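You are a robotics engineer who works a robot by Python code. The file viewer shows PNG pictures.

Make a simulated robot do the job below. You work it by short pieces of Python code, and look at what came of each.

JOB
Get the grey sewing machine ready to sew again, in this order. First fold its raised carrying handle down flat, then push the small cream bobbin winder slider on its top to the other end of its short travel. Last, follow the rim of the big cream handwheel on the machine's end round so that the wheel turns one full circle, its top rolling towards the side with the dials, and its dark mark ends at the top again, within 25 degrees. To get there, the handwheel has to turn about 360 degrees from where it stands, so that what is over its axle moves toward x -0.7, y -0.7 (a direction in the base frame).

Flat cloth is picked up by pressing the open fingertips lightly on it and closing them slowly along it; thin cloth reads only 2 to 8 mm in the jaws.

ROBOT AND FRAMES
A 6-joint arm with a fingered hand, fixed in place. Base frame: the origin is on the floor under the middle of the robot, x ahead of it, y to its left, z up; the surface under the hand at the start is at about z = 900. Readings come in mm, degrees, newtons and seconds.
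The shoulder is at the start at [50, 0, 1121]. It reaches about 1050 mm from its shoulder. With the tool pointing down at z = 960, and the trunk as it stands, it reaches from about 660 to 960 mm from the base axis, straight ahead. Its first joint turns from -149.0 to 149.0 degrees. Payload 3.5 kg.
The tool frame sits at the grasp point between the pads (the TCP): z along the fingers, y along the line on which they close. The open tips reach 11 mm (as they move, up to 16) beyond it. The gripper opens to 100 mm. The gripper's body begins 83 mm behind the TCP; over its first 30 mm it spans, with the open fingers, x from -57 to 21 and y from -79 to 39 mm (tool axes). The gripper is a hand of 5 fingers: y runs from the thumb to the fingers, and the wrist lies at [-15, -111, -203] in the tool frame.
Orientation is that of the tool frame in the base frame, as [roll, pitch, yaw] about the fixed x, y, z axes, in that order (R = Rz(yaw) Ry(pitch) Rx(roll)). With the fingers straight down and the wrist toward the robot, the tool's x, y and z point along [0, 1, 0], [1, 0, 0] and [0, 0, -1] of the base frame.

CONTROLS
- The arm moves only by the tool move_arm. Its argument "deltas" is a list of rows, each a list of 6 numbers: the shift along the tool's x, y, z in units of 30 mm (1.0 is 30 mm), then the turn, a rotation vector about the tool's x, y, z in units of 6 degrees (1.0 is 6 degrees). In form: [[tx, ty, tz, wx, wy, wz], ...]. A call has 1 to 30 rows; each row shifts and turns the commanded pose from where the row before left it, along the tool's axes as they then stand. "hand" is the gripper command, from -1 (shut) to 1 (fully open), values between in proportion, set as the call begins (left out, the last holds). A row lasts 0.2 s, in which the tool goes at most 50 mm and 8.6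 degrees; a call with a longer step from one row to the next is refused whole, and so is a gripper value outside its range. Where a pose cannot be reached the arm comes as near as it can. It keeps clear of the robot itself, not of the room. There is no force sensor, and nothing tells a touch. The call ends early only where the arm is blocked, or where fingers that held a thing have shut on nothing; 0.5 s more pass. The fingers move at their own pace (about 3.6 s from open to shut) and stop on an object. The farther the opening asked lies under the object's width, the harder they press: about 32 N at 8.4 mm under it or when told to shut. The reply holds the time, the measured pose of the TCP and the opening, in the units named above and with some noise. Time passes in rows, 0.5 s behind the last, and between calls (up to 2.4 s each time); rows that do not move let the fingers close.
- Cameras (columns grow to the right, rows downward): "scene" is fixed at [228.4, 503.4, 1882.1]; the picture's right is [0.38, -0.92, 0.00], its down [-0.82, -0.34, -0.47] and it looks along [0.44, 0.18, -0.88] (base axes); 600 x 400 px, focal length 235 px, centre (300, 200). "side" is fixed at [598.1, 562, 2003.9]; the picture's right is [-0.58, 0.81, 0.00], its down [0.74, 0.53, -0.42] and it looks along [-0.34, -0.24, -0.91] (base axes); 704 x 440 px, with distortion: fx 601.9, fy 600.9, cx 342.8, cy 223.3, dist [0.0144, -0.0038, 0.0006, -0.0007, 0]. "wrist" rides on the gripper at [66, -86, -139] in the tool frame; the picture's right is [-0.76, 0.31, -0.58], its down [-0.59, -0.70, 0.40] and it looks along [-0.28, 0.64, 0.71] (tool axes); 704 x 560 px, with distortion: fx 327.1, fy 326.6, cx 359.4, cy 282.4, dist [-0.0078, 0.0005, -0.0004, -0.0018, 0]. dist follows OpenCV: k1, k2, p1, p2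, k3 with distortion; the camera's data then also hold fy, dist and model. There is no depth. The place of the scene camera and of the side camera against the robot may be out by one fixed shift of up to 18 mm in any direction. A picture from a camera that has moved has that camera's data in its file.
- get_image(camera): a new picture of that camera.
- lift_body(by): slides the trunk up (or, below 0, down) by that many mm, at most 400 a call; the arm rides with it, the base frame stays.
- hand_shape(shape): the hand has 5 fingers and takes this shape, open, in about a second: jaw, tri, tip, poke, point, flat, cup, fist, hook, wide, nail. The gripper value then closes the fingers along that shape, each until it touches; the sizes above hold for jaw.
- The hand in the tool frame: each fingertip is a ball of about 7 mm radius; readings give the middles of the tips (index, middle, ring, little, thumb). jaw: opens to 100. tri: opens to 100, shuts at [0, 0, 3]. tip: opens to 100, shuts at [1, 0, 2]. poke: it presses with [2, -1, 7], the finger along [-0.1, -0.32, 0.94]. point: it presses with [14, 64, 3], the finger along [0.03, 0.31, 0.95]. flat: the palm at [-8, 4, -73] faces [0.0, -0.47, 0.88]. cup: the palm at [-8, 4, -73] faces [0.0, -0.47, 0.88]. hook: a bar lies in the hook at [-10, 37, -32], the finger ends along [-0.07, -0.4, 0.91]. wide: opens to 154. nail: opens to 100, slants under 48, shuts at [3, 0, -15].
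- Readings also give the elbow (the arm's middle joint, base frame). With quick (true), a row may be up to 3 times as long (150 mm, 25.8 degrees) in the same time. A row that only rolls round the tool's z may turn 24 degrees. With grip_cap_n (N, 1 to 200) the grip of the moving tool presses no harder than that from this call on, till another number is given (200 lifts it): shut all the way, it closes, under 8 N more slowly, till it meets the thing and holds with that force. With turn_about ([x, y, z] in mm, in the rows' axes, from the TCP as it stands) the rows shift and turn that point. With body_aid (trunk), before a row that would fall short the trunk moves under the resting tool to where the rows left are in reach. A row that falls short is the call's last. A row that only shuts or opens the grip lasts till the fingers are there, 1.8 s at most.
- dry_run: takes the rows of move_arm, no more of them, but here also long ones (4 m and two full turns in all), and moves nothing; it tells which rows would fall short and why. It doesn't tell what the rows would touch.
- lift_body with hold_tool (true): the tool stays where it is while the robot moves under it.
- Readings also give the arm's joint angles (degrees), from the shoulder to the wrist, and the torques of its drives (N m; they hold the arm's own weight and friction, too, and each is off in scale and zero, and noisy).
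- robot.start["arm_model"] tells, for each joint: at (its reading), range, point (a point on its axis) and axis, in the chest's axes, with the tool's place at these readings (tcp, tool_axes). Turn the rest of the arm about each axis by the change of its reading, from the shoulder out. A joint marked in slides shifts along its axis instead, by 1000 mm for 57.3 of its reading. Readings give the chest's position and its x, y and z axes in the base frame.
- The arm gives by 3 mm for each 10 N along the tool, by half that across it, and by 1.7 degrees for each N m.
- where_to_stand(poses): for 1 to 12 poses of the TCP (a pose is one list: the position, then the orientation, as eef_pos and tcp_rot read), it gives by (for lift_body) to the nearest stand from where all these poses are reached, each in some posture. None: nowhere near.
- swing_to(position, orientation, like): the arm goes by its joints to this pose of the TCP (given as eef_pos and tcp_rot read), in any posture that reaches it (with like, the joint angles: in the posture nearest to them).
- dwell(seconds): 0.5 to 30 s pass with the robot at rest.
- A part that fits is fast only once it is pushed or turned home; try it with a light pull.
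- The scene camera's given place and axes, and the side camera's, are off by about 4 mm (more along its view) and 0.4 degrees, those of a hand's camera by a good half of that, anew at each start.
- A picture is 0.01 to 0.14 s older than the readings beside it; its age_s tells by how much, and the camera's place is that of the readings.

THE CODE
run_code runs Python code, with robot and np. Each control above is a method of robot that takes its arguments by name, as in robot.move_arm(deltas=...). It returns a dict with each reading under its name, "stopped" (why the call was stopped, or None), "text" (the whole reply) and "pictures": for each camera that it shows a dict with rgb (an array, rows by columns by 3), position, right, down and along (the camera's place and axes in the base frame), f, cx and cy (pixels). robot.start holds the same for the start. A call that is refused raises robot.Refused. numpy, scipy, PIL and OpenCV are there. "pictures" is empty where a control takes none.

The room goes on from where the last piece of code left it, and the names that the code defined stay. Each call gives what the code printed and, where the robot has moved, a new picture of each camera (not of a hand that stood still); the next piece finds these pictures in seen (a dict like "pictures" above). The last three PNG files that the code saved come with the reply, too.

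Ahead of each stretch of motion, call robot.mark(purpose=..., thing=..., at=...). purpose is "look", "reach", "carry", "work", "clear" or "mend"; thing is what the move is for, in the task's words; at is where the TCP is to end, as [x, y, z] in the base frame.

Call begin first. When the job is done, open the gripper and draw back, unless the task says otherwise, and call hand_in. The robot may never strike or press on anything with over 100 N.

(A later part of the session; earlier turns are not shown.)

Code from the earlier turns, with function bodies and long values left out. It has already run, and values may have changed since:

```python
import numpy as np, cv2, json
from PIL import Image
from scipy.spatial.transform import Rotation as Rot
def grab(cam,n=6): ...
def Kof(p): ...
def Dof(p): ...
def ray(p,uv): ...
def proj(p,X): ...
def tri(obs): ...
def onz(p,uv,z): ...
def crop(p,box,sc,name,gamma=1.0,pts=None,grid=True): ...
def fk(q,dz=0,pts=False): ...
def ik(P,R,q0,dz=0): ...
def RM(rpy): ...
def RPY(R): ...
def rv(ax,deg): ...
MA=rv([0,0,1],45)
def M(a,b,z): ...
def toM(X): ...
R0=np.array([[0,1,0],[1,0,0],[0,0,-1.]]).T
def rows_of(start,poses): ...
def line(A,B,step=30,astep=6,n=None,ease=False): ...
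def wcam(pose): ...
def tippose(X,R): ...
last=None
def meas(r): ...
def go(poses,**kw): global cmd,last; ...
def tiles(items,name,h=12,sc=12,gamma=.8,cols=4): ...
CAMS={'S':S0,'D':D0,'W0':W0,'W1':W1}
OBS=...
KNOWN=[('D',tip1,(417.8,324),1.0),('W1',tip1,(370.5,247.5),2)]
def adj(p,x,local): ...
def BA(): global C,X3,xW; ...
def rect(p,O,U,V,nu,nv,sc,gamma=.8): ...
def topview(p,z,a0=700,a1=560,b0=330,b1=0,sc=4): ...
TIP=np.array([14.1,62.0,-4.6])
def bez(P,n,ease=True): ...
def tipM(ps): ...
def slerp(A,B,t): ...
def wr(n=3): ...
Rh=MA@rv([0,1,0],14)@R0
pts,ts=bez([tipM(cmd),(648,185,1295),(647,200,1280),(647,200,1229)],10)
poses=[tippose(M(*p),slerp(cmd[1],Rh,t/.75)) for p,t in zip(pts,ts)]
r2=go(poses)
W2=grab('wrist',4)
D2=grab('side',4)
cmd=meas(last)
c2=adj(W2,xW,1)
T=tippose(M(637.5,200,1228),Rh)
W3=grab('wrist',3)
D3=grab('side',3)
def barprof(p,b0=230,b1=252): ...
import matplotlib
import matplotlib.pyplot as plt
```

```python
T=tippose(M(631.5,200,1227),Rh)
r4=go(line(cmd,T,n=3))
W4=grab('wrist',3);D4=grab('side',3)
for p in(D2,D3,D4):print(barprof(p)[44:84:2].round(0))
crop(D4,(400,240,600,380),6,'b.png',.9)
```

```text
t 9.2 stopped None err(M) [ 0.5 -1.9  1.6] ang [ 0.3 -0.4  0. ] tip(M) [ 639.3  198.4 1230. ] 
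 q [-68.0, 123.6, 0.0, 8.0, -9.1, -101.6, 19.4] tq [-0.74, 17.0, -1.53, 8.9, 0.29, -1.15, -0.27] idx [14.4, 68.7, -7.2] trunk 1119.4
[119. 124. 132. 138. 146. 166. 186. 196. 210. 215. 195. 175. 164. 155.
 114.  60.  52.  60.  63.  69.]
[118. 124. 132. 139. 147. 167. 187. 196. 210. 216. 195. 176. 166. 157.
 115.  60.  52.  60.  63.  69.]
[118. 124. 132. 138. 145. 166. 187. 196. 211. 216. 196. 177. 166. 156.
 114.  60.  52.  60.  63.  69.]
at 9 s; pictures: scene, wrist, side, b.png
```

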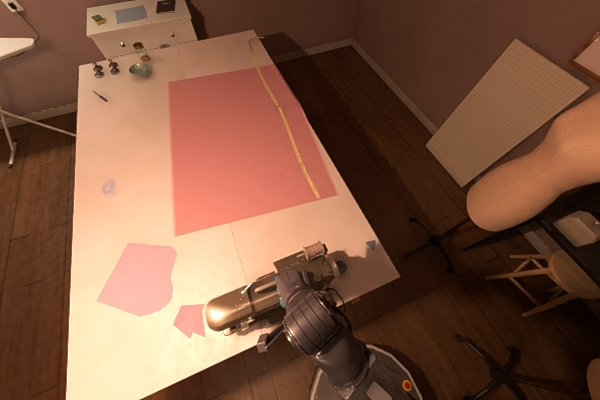

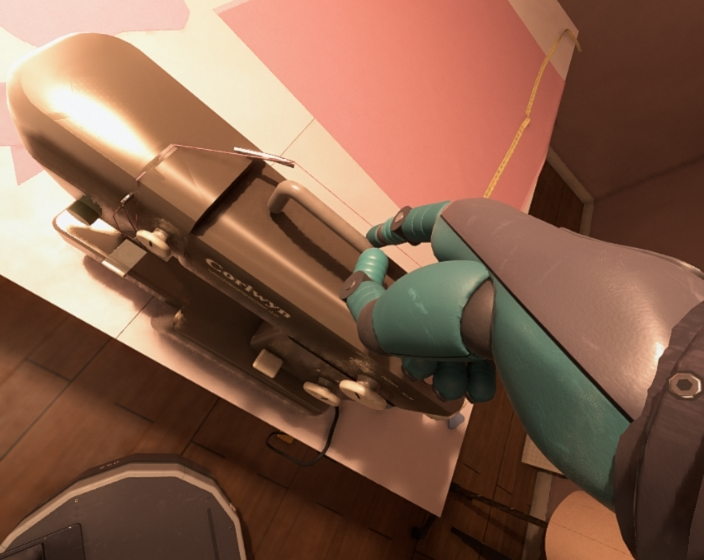

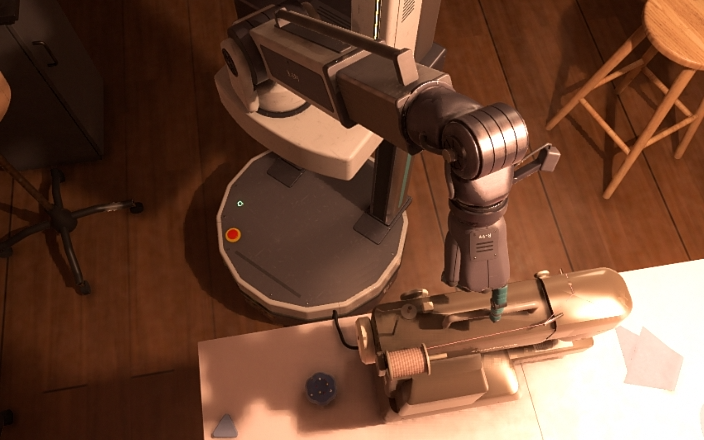

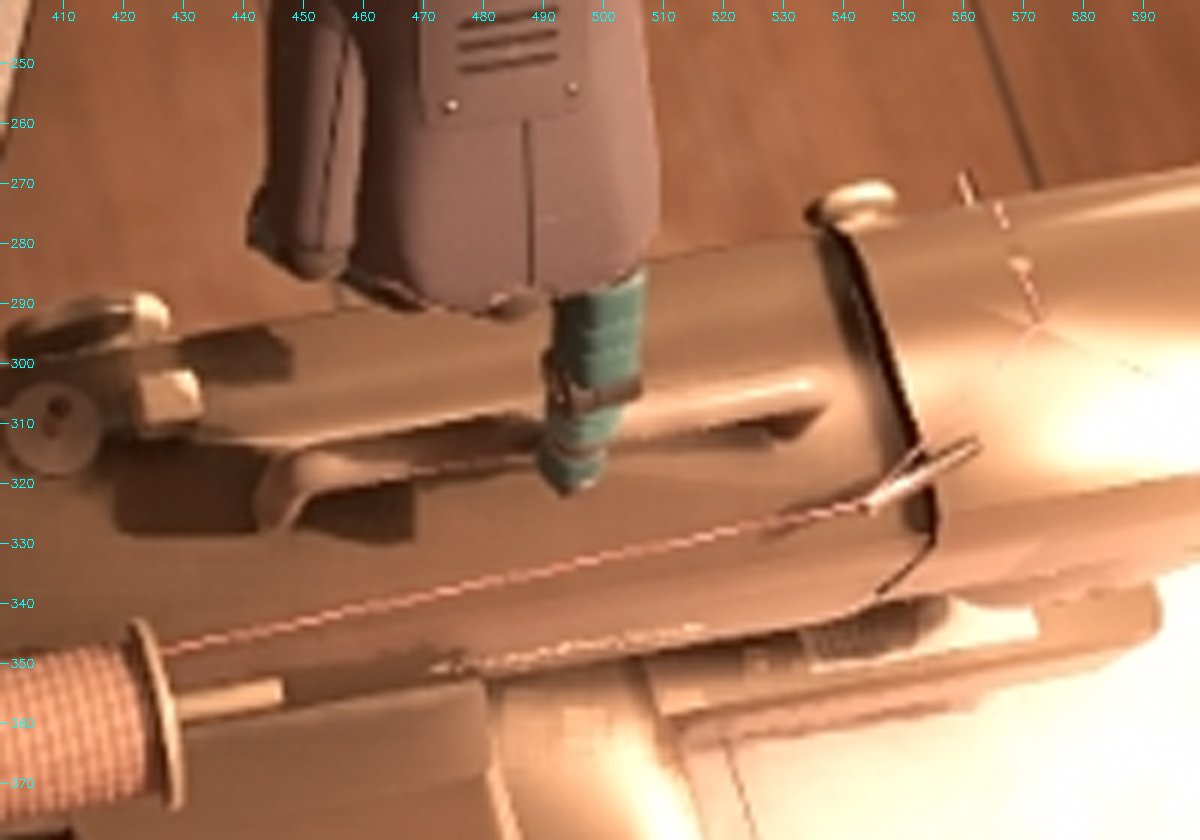

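```python
def harc(th,d=12,b=200):
    t=np.radians(th);return (631+30*np.sin(t)-d*np.cos(t),b,1196+30*np.cos(t)+d*np.sin(t))
pl=[(638,200,1233),(637,200,1242),(627,200,1245),(617,200,1240),(614,200,1231),(615,200,1226)]
robot.mark(purpose='mend',thing='carrying handle',at=[float(x) for x in tippose(M(*pl[-1]),Rh)[0]])
go([tippose(M(*p),Rh) for p in pl])
robot.mark(purpose='work',thing='carrying handle',at=[float(x) for x in tippose(M(*harc(90)),Rh)[0]])
r5=go([tippose(M(*p),Rh) for p in [(619,200,1225.5),(623,200,1226),(627,200,1226.5),(631,200,1227)]])
D5=grab('side',3)
print(barprof(D5)[44:84:2].round(0))
crop(D5,(400,240,600,380),6,'b.png',.9)
```

```text
t 10.7 stopped None err(M) [-0.7 -1.4 -0.6] ang [-0.1 -0.1  0.3] tip(M) [ 614.3  198.9 1224.7] 
 q [-68.8, 124.2, 0.0, 7.2, -9.3, -102.7, 19.8] tq [2.07, 16.0, -1.06, 16.89, -0.15, 0.59, -0.13] idx [14.1, 62.2, -4.0] trunk 1119.7
t 12.0 stopped None err(M) [-1.  -0.9  0.8] ang [-0.1 -0.1  0.3] tip(M) [ 630.   199.4 1227.1] 
 q [-68.1, 123.5, 0.0, 8.0, -9.0, -102.1, 19.4] tq [0.69, 15.74, -0.93, 16.46, -0.39, 0.93, 0.1] idx [14.1, 62.2, -4.0] trunk 1119.7
[119. 126. 135. 147. 161. 176. 188. 196. 199. 200. 199. 193. 170. 146.
 134. 140. 163. 185. 197. 211.]
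at 12 s; pictures: scene, wrist, side, b.png
```

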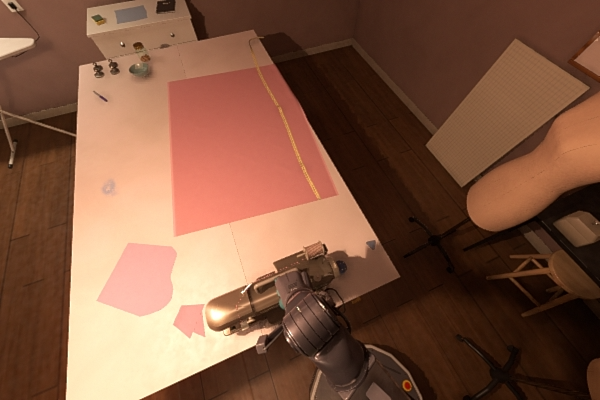

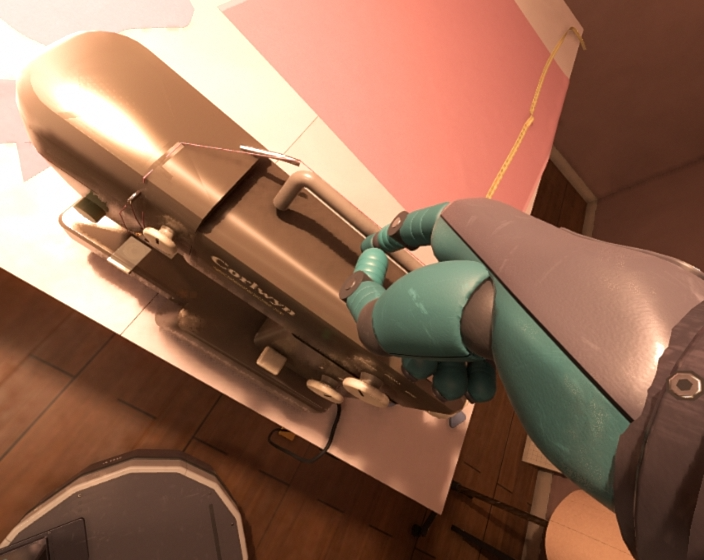

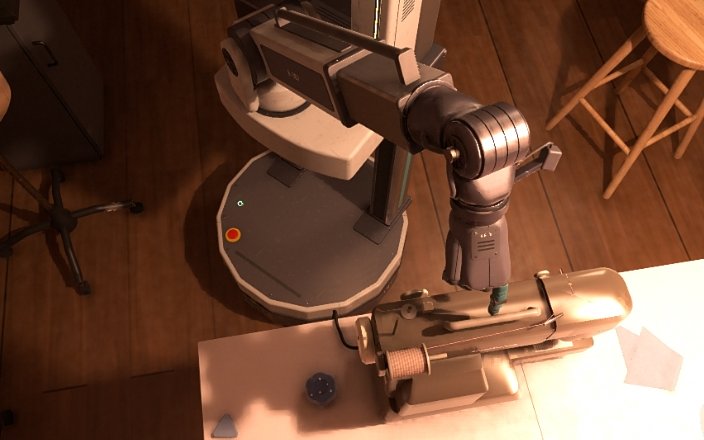

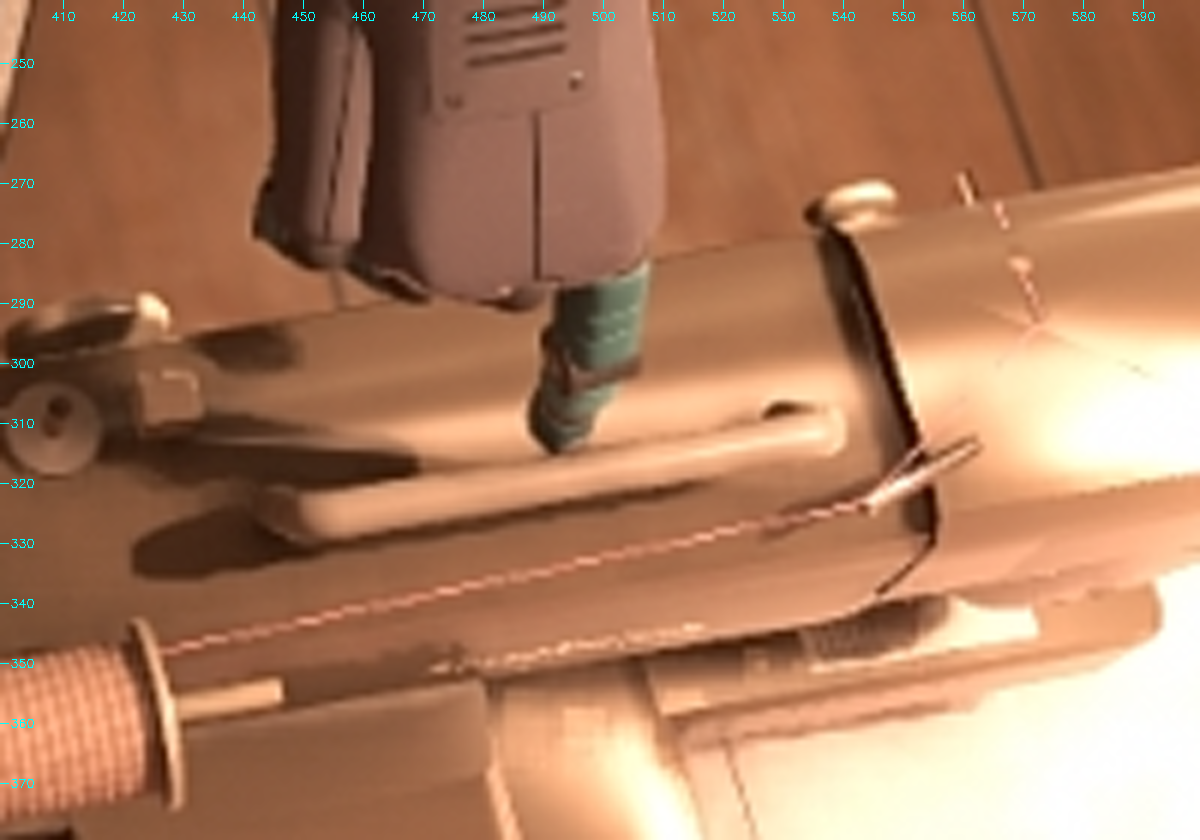

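```python
r6=go([tippose(M(*harc(t)),Rh) for t in (32,42,52,62,71,79,85,90)])
D6=grab('side',4);W6=wr(4)
crop(D6,(400,240,600,380),6,'b.png',.9);crop(W6,(210,140,430,340),5,'a.png',.8)
```

```text
t 14.2 stopped None err(M) [-0.7 -0.5  1.1] ang [-0.1 -0.2  0.3] tip(M) [ 658.9  199.4 1208.6] 
 q [-66.9, 120.8, 0.0, 8.7, -8.4, -99.0, 18.7] tq [0.77, 16.91, -1.27, 14.46, -0.27, 0.6, -0.1] idx [13.7, 60.8, -3.8] trunk 1119.7
at 14 s; pictures: scene, wrist, side, b.png, a.png
```

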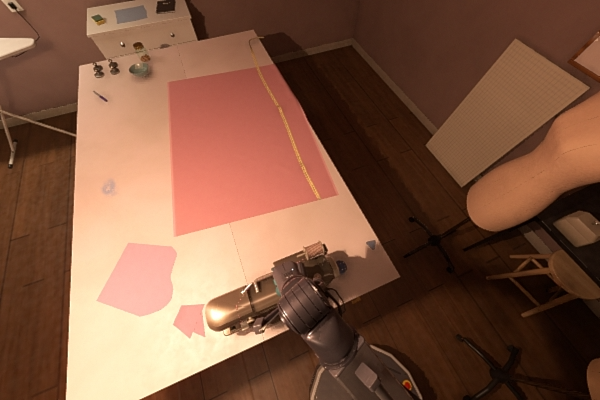

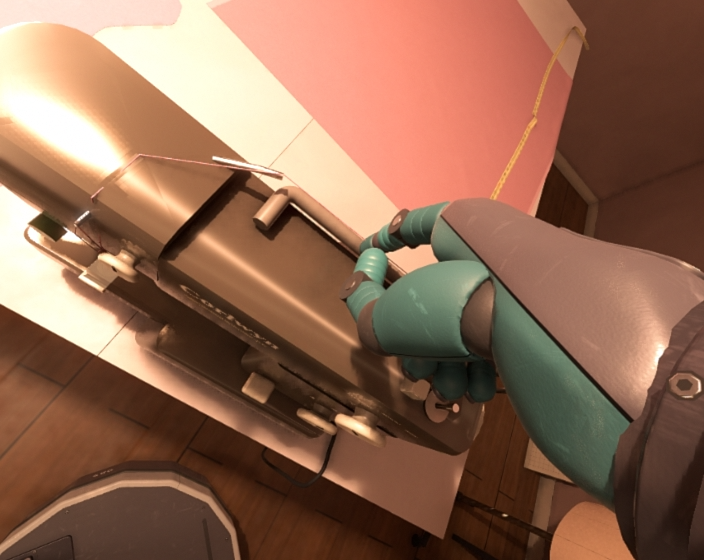

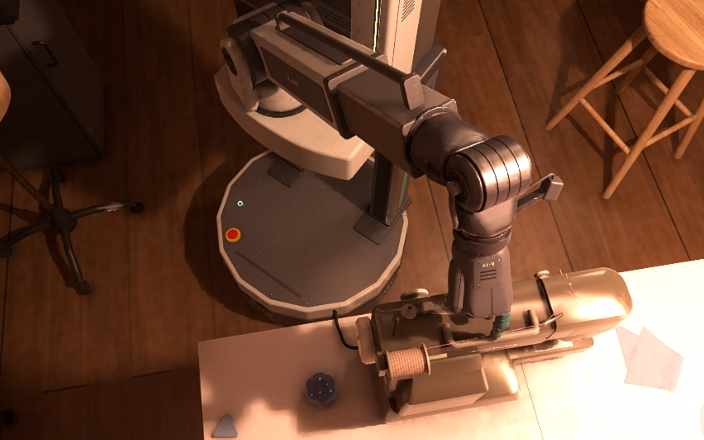

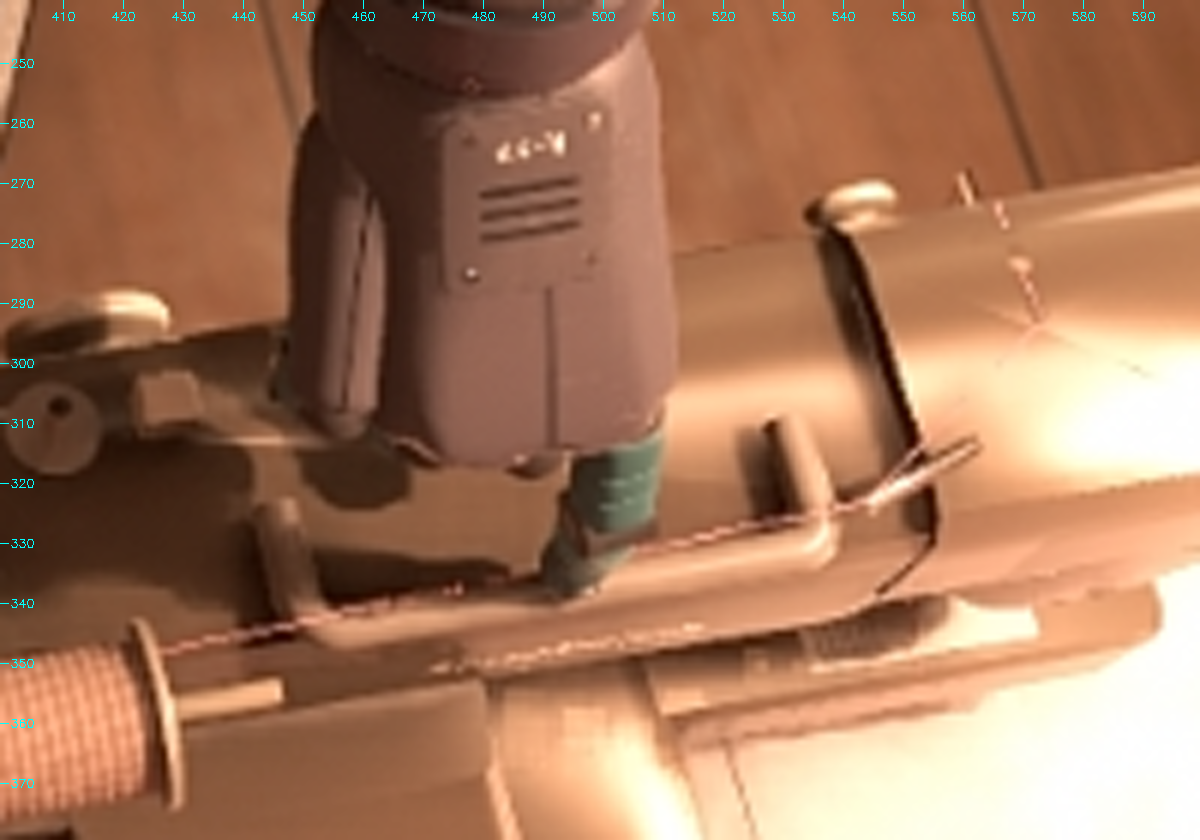

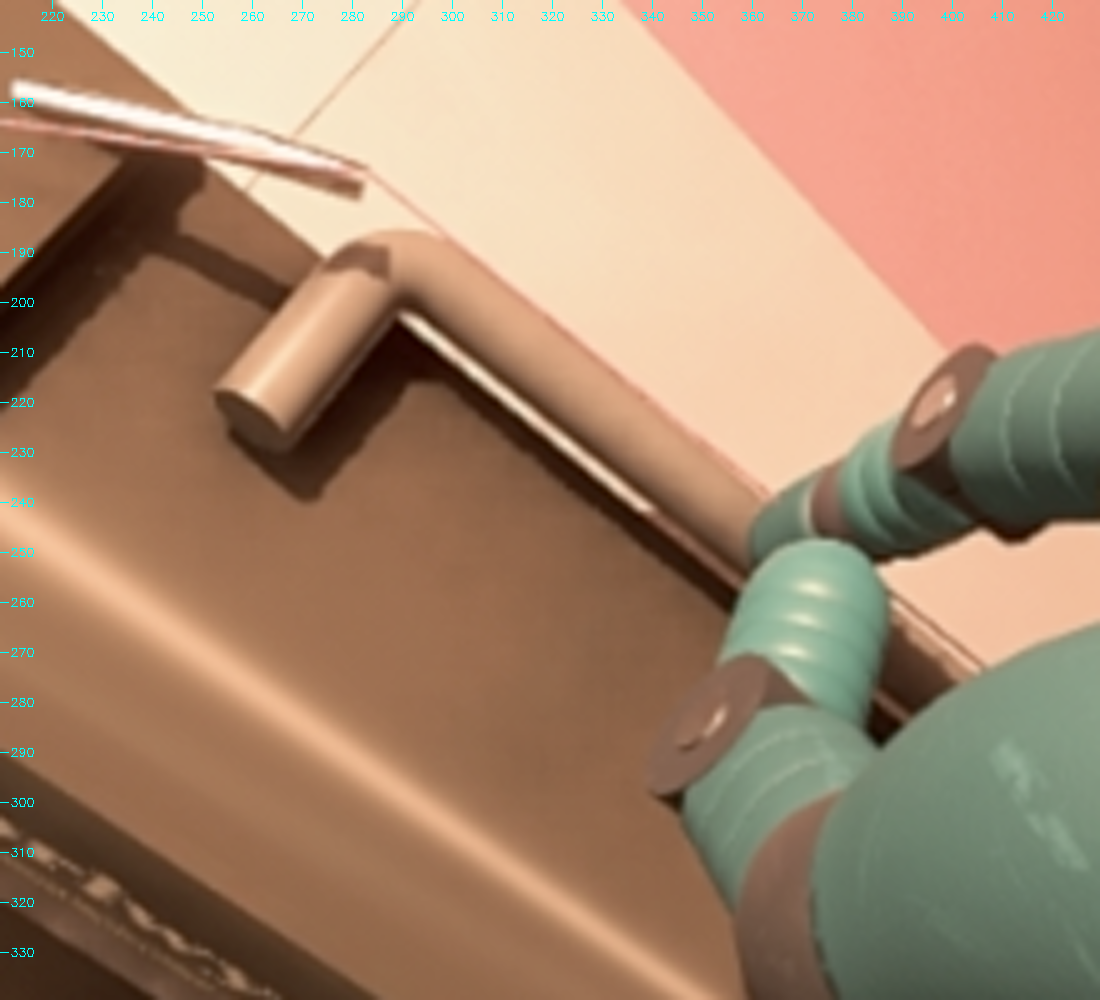

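```python
W6r=grab('wrist',4)
CAMS['W2']=W2;CAMS['W6']=W6r
OBS['guideA'].update(W2=(217.2,167.4),W6=(212.3,157.8));OBS['guideB'].update(W2=(279.8,183),W6=(282.3,176))
OBS['corner']['W2']=(437,524.8);OBS['seam']['W2']=(310.8,120.5);OBS['clothL']['W2']=(205.8,10.3);OBS['bobbin']['W2']=(422.5,389.8)
tip2=meas(r2)[0]+meas(r2)[1]@r2['fingertips'][0]
KNOWN+= [('D',tip2,(496.3,323.5),1.0),('W2',tip2,(370.5,247.5),2)]
BA()
print(toM(tri([(C['W6'],(259.5,223.5)),(C['D'],(530,309.5))])[0]),toM(tri([(C['W6'],(287.5,193.5)),(C['D'],(534.5,329))])[0]))
def wD(p): q=dict(C['D']);q['rgb']=p['rgb'];return q
Image.fromarray(np.vstack([topview(C['W6'],1196,690,600,300,130,6),topview(wD(D6),1196,690,600,300,130,6)])).save('a.png')
Image.fromarray(np.vstack([topview(C['W1'],1203,630,580,150,70,10),topview(wD(D6),1203,630,580,150,70,10)])).save('b.png')
crop(W6r,(385,360,495,460),10,'c.png',.6)
```

```text
cost 15.27079952295884 [0.78, -4.43, -1.97, -0.17, 0.04, -0.2, 0.48, 1.39, -0.35, -0.19, -0.1, 0.22, -0.15, 0.8, -2.45, -0.13, -0.07, -0.05, 2.32, -4.5, -4.54]
slider [ 604.9  122.  1203.2] {'S': 0.3, 'D': 0.1, 'W1': 0.1}
pin tip [ 675.9  128.3 1213.3] {'S': 0.2, 'D': 0.5, 'W1': 0.3}
bobbin pin [ 605.1   95.7 1211. ] {'D': 0.4, 'W1': 0.2}
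bobbin [ 604.8   95.6 1194.3] {'D': 0.3, 'W1': 0.4, 'W2': 0.2}
guideA [ 644.3  300.8 1199.4] {'S': 0.2, 'D': 0.2, 'W1': 0.2, 'W2': 0.2, 'W6': 0.4}
guideB [ 657.4  266.5 1210. ] {'S': 1.2, 'D': 0.5, 'W1': 0.5, 'W2': 0.3, 'W6': 0.1}
mark [ 623.    22.4 1165.3] {'D': 0.1, 'W1': 0.0}
rod [ 632.    68.6 1190. ] {'S': 0.7, 'D': 0.3, 'W1': 0.4}
chalk [ 679.  -214.6  905.7] {'S': 0.3, 'D': 0.5, 'W0': 0.5, 'W1': 0.2}
corner [ 518.5 -253.4  904. ] {'S': 0.2, 'D': 0.5, 'W0': 0.1, 'W1': 0.4, 'W2': 0.2}
seam [1010.8  323.   895.3] {'S': 0.3, 'W1': 0.2, 'W2': 0.2}
clothL [1040.7  566.   890.4] {'S': 0.3, 'W1': 0.2, 'W2': 0.3}
clothR [ 950.3 -186.5  901.6] {'S': 0.2, 'W0': 0.2, 'W1': 0.2}
handleR [ 631.9  143.6 1226.2] {'S': 0.4, 'D': 0.9, 'W1': 0.5}
handleL [ 631.3  259.1 1222.1] {'S': 0.5, 'D': 0.9, 'W1': 0.4}
legR [ 631.9  140.1 1197.3] {'D': 0.4, 'W1': 0.2}
legL [ 631.6  259.1 1198.8] {'D': 0.6, 'W1': 0.2}
[ 631.5  260.2 1196.2] [ 658.8  258.5 1196.2]
at 14 s; pictures: a.png, b.png, c.png
```

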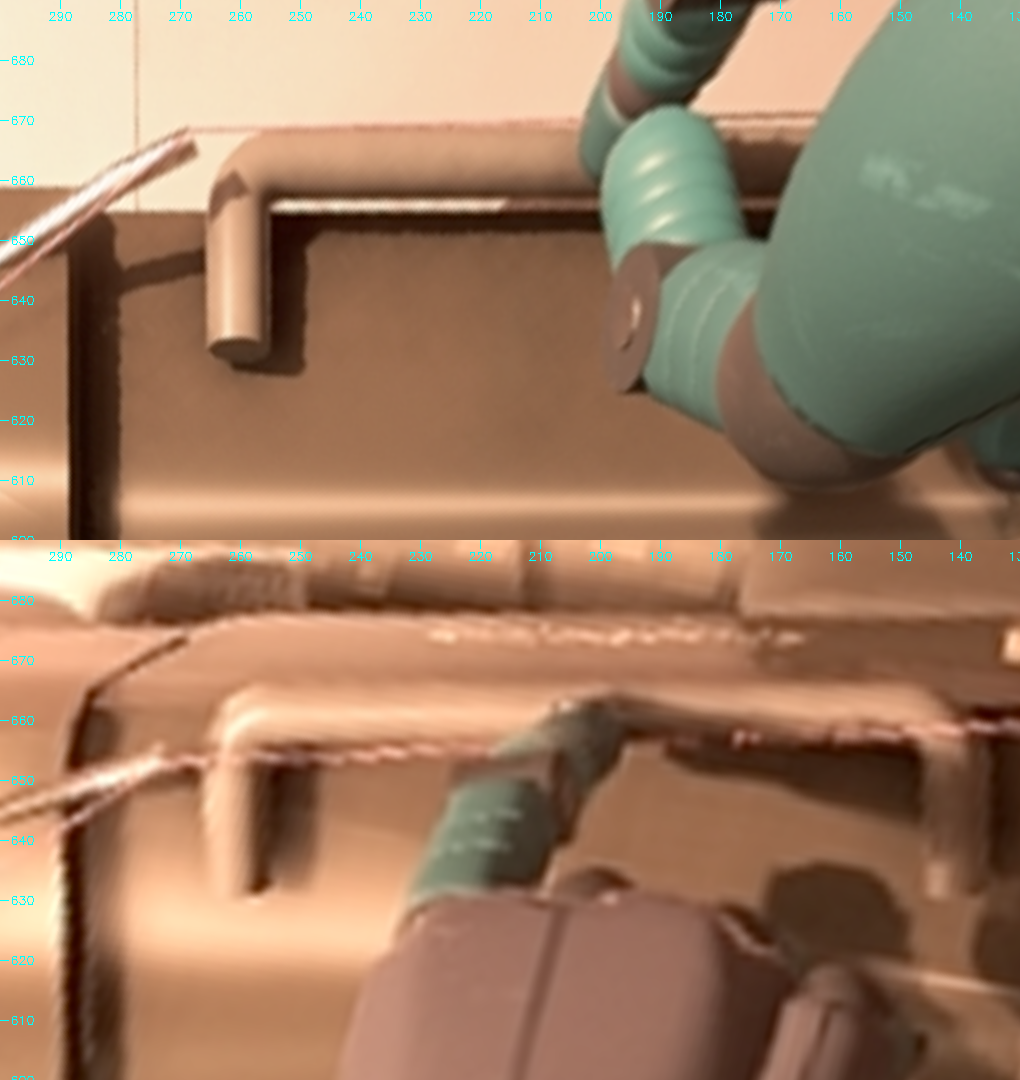

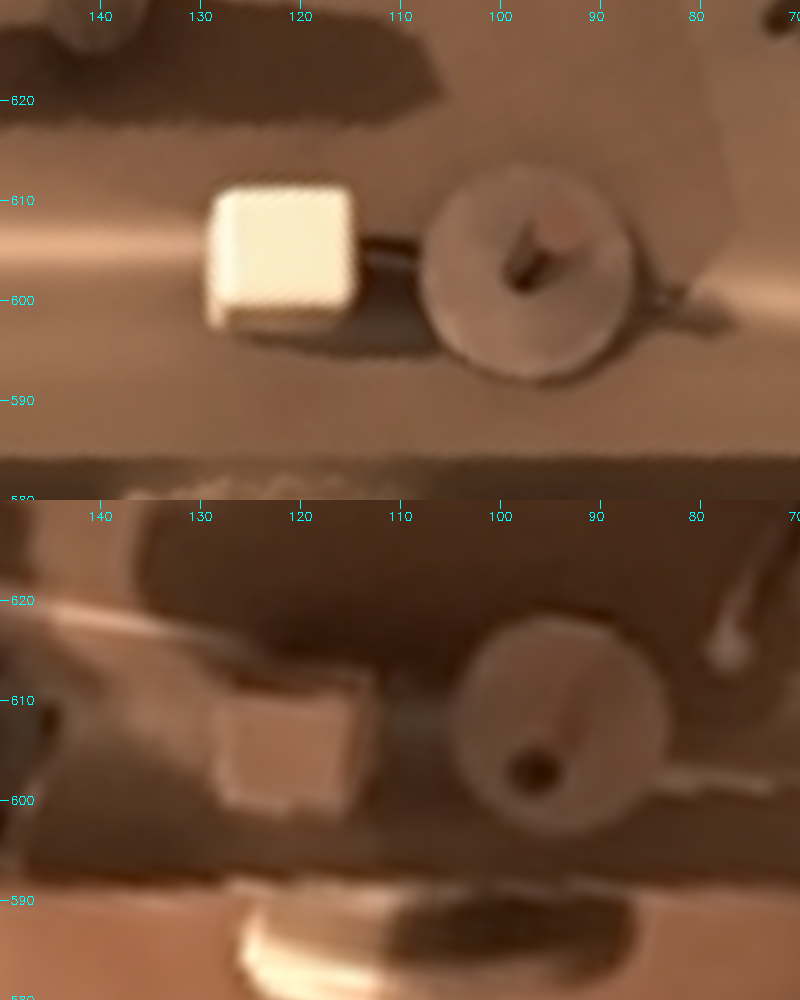

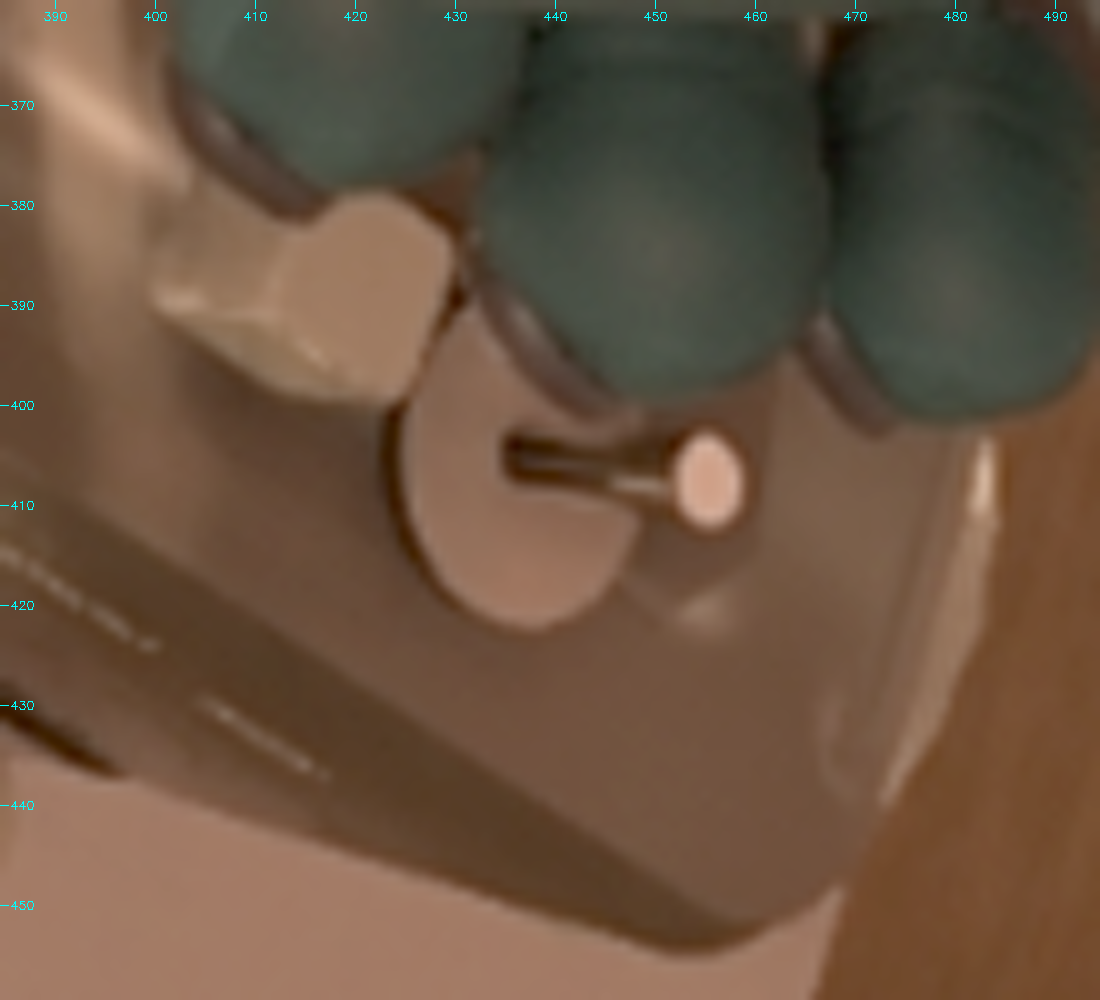

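```python
r7=go(line(cmd,tippose(M(663.5,200,1204),Rh),n=2))
D7=grab('side',4);W7=wr(4)
Image.fromarray(np.vstack([topview(W7,1196,690,600,300,130,6),topview(wD(D7),1196,690,600,300,130,6)])).save('a.png')
def prof(p):
    return rect(wD(p),M(650,230,1196),M(1,0,0),M(0,1,0),20,20,1,1).astype(float).mean((0,2)).round()
print(prof(D6));print(prof(D7))
```

```text
t 15.1 stopped None err(M) [-1.5 -1.4  3.6] ang [ 0.2 -0.4  0.2] tip(M) [ 660.6  198.4 1207.5] 
 q [-66.7, 120.5, 0.0, 8.7, -8.4, -98.5, 18.6] tq [1.42, 15.08, -1.69, 13.6, -0.37, 0.33, -0.09] idx [13.7, 60.8, -3.8] trunk 1119.8
[ 95.  92.  85.  96. 128. 118.  99. 131. 162. 178. 194. 205. 194. 176.
 166. 154. 140. 130. 130. 134.]
[ 99.  96.  89.  98. 131. 119.  96. 125. 160. 178. 191. 205. 203. 187.
 175. 167. 157. 141. 130. 132.]
at 15 s; pictures: scene, wrist, side, a.png
```

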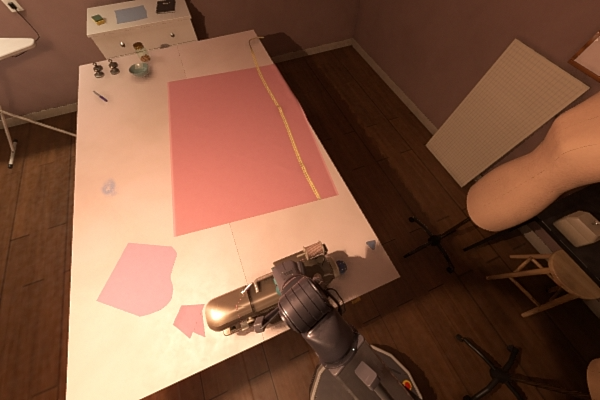

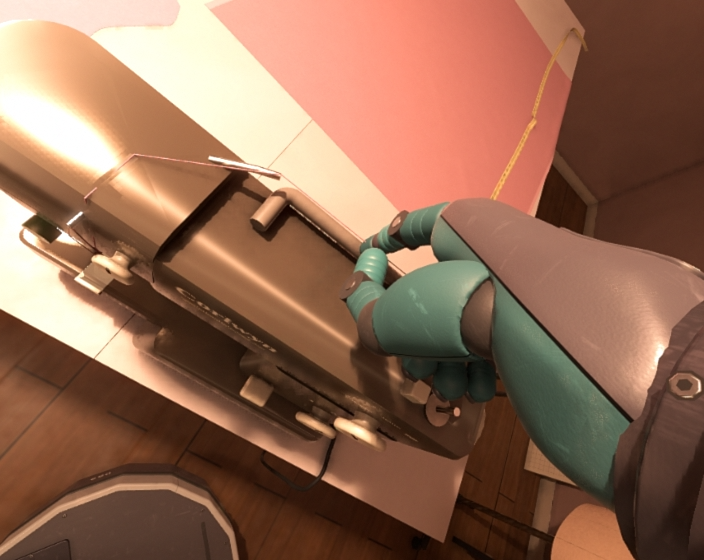

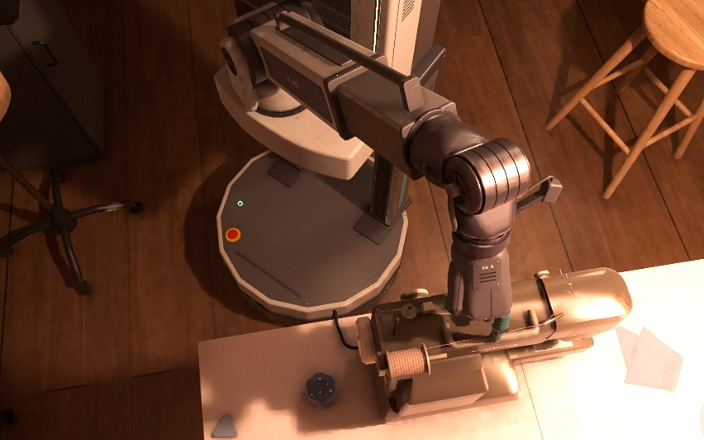

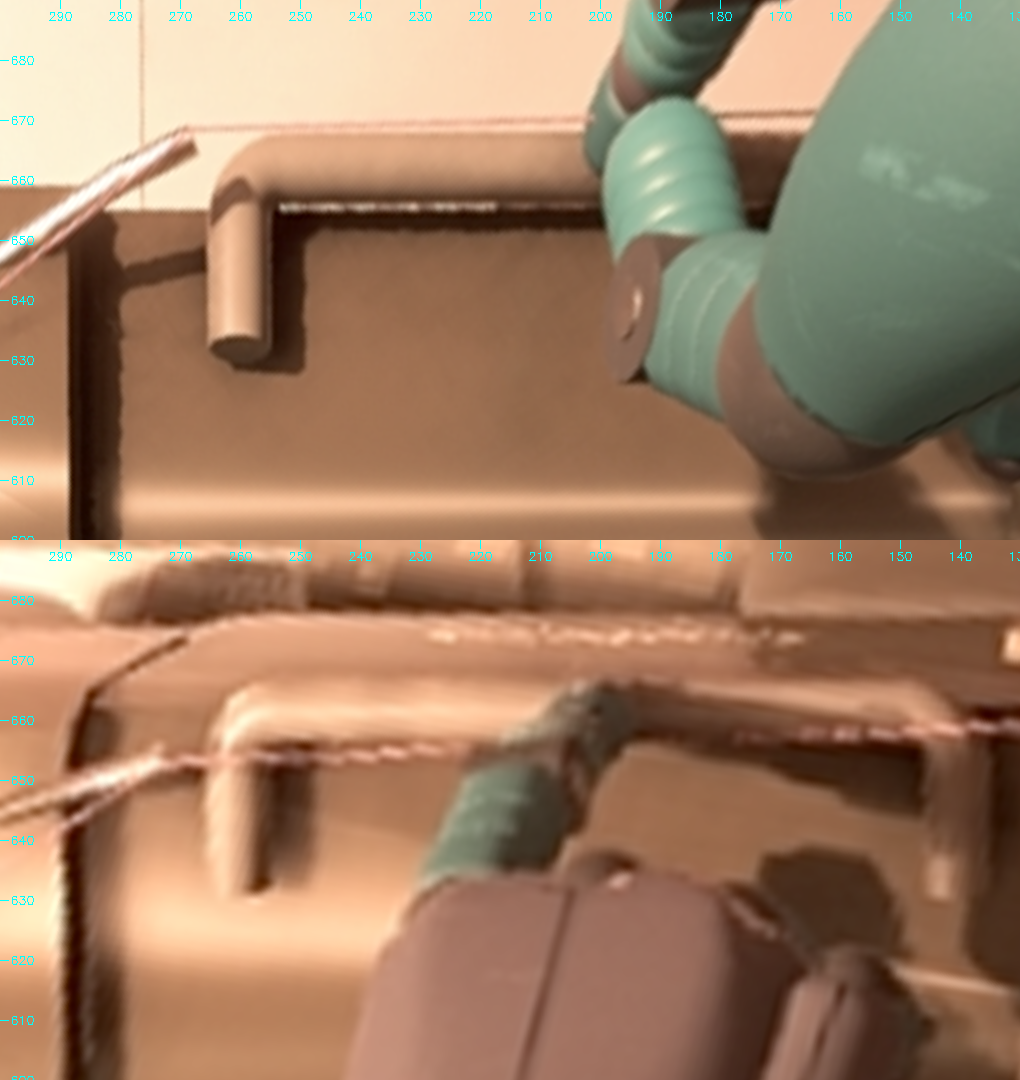

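```python
pts,ts=bez([tipM(cmd),(661,200,1245),(605,143,1245),(605,142,1199)],9)
poses=[tippose(M(*p),Rh) for p in pts]
print(ik(*poses[-1],last['joint angles']))
robot.mark(purpose='reach',thing='bobbin winder slider',at=[float(x) for x in poses[-1][0]])
r8=go(poses)
D8=grab('side',4);W8=wr(4)
crop(D8,(350,240,550,380),6,'b.png',.8);crop(W8,(270,140,460,330),6,'a.png',.7,pts=proj(W8,[M(a,b,1203) for a in(599,611) for b in (115,129)]))
```

```text
[ -63.2  123.3    0.     5.    -7.1 -101.3   15.4]
t 17.4 stopped None err(M) [-0.2 -3.   1.3] ang [-0.1 -0.2  0.3] tip(M) [ 605.   139.3 1199.7] 
 q [-62.7, 123.7, 0.0, 5.0, -6.9, -101.6, 14.8] tq [1.1, 15.49, -1.05, 16.54, -0.1, 0.67, -0.19] idx [14.1, 62.4, -4.1] trunk 1119.7
at 17 s; pictures: scene, wrist, side, b.png, a.png
```

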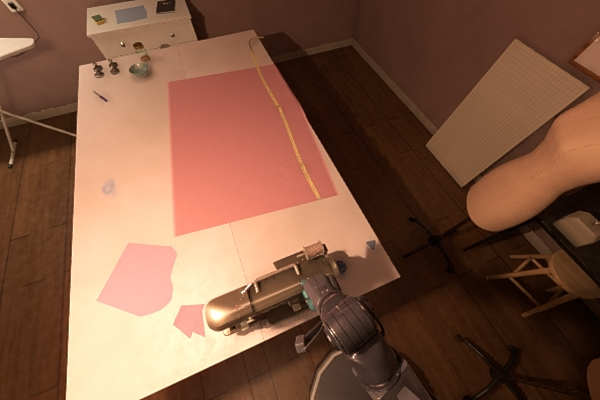

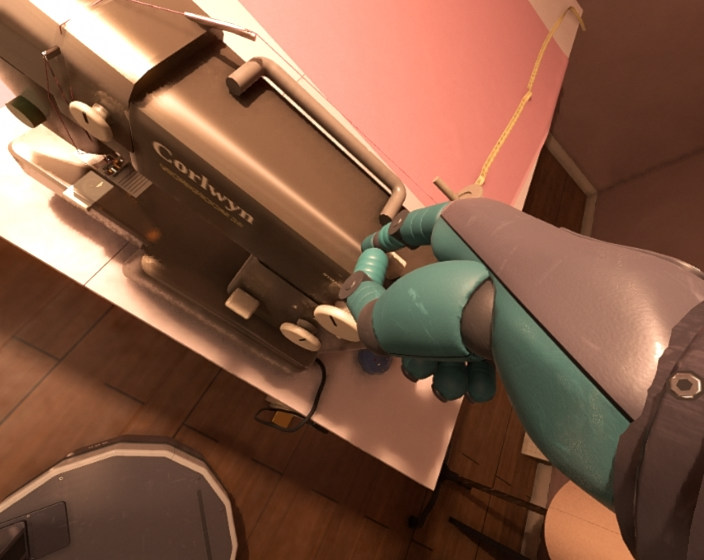

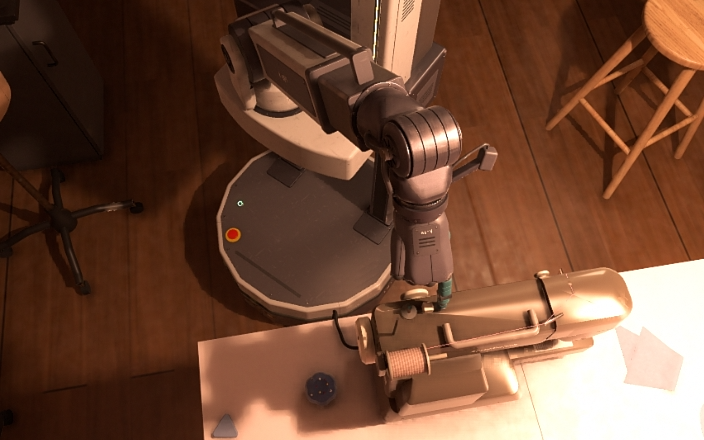

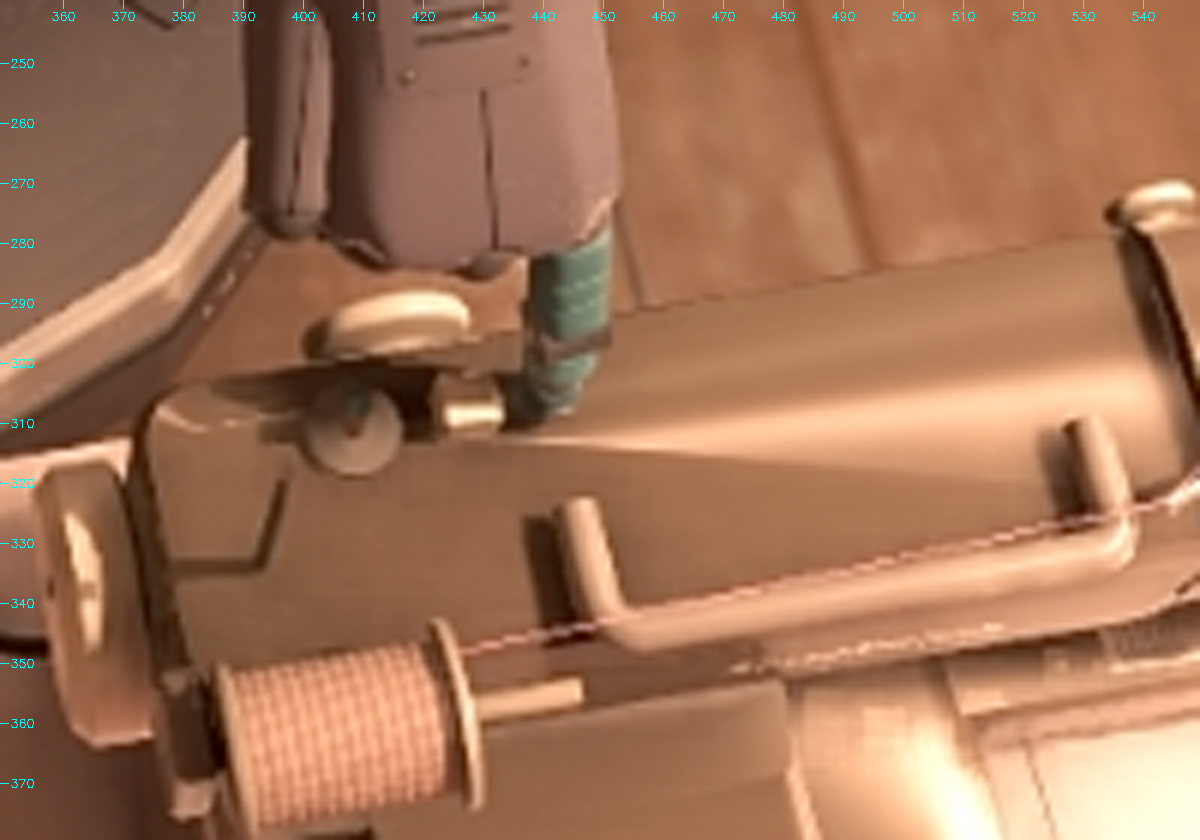

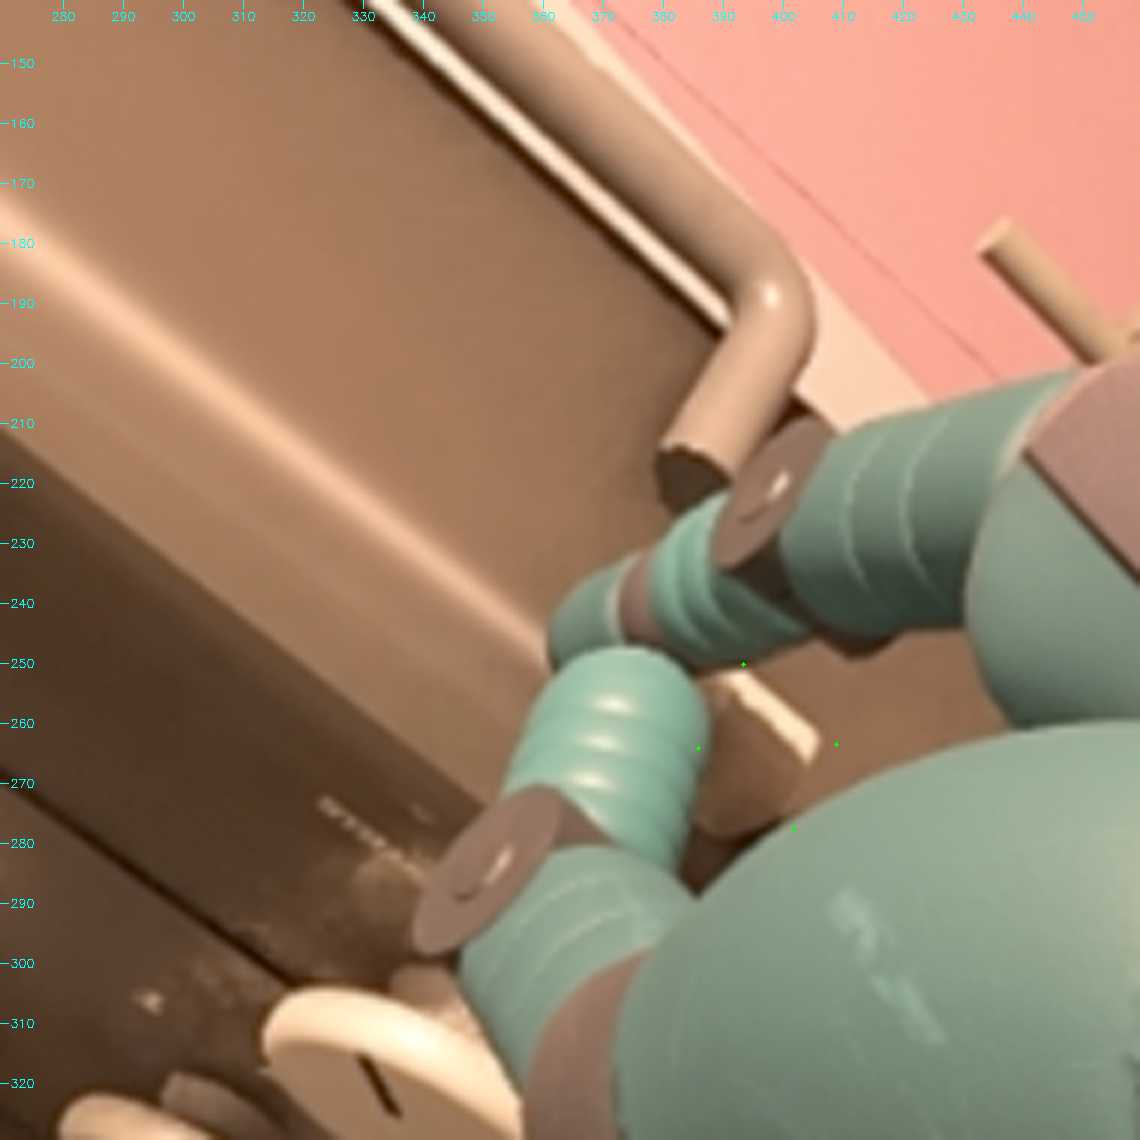

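```python
poses=[tippose(M(*p),Rh) for p in[(605.5,139.5,1196.5),(605.5,136.5,1196),(605.5,133.5,1196),(605.5,130.5,1196),(605.5,128,1196),(605.5,126,1196)]]
robot.mark(purpose='work',thing='bobbin winder slider',at=[float(x) for x in poses[-1][0]])
r9=go(poses)
D9=grab('side',4);W9=wr(4)
Image.fromarray(np.vstack([topview(wD(D8),1203,630,580,150,70,10),topview(wD(D9),1203,630,580,150,70,10)])).save('b.png')
crop(W9,(330,200,450,320),9,'a.png',.7,pts=proj(W9,[M(a,b,1203) for a in(599,611) for b in (115,129)]))
```

```text
t 18.9 stopped None err(M) [0.  1.  1.3] ang [-0.1 -0.   1. ] tip(M) [ 605.9  133.4 1196.1] 
 q [-60.9, 123.7, 0.0, 4.7, -5.7, -101.4, 12.7] tq [6.05, 16.26, -0.51, 14.7, -2.0, 0.18, 0.07] idx [19.4, 63.0, -3.8] trunk 1120.5
at 19 s; pictures: scene, wrist, side, b.png, a.png
```

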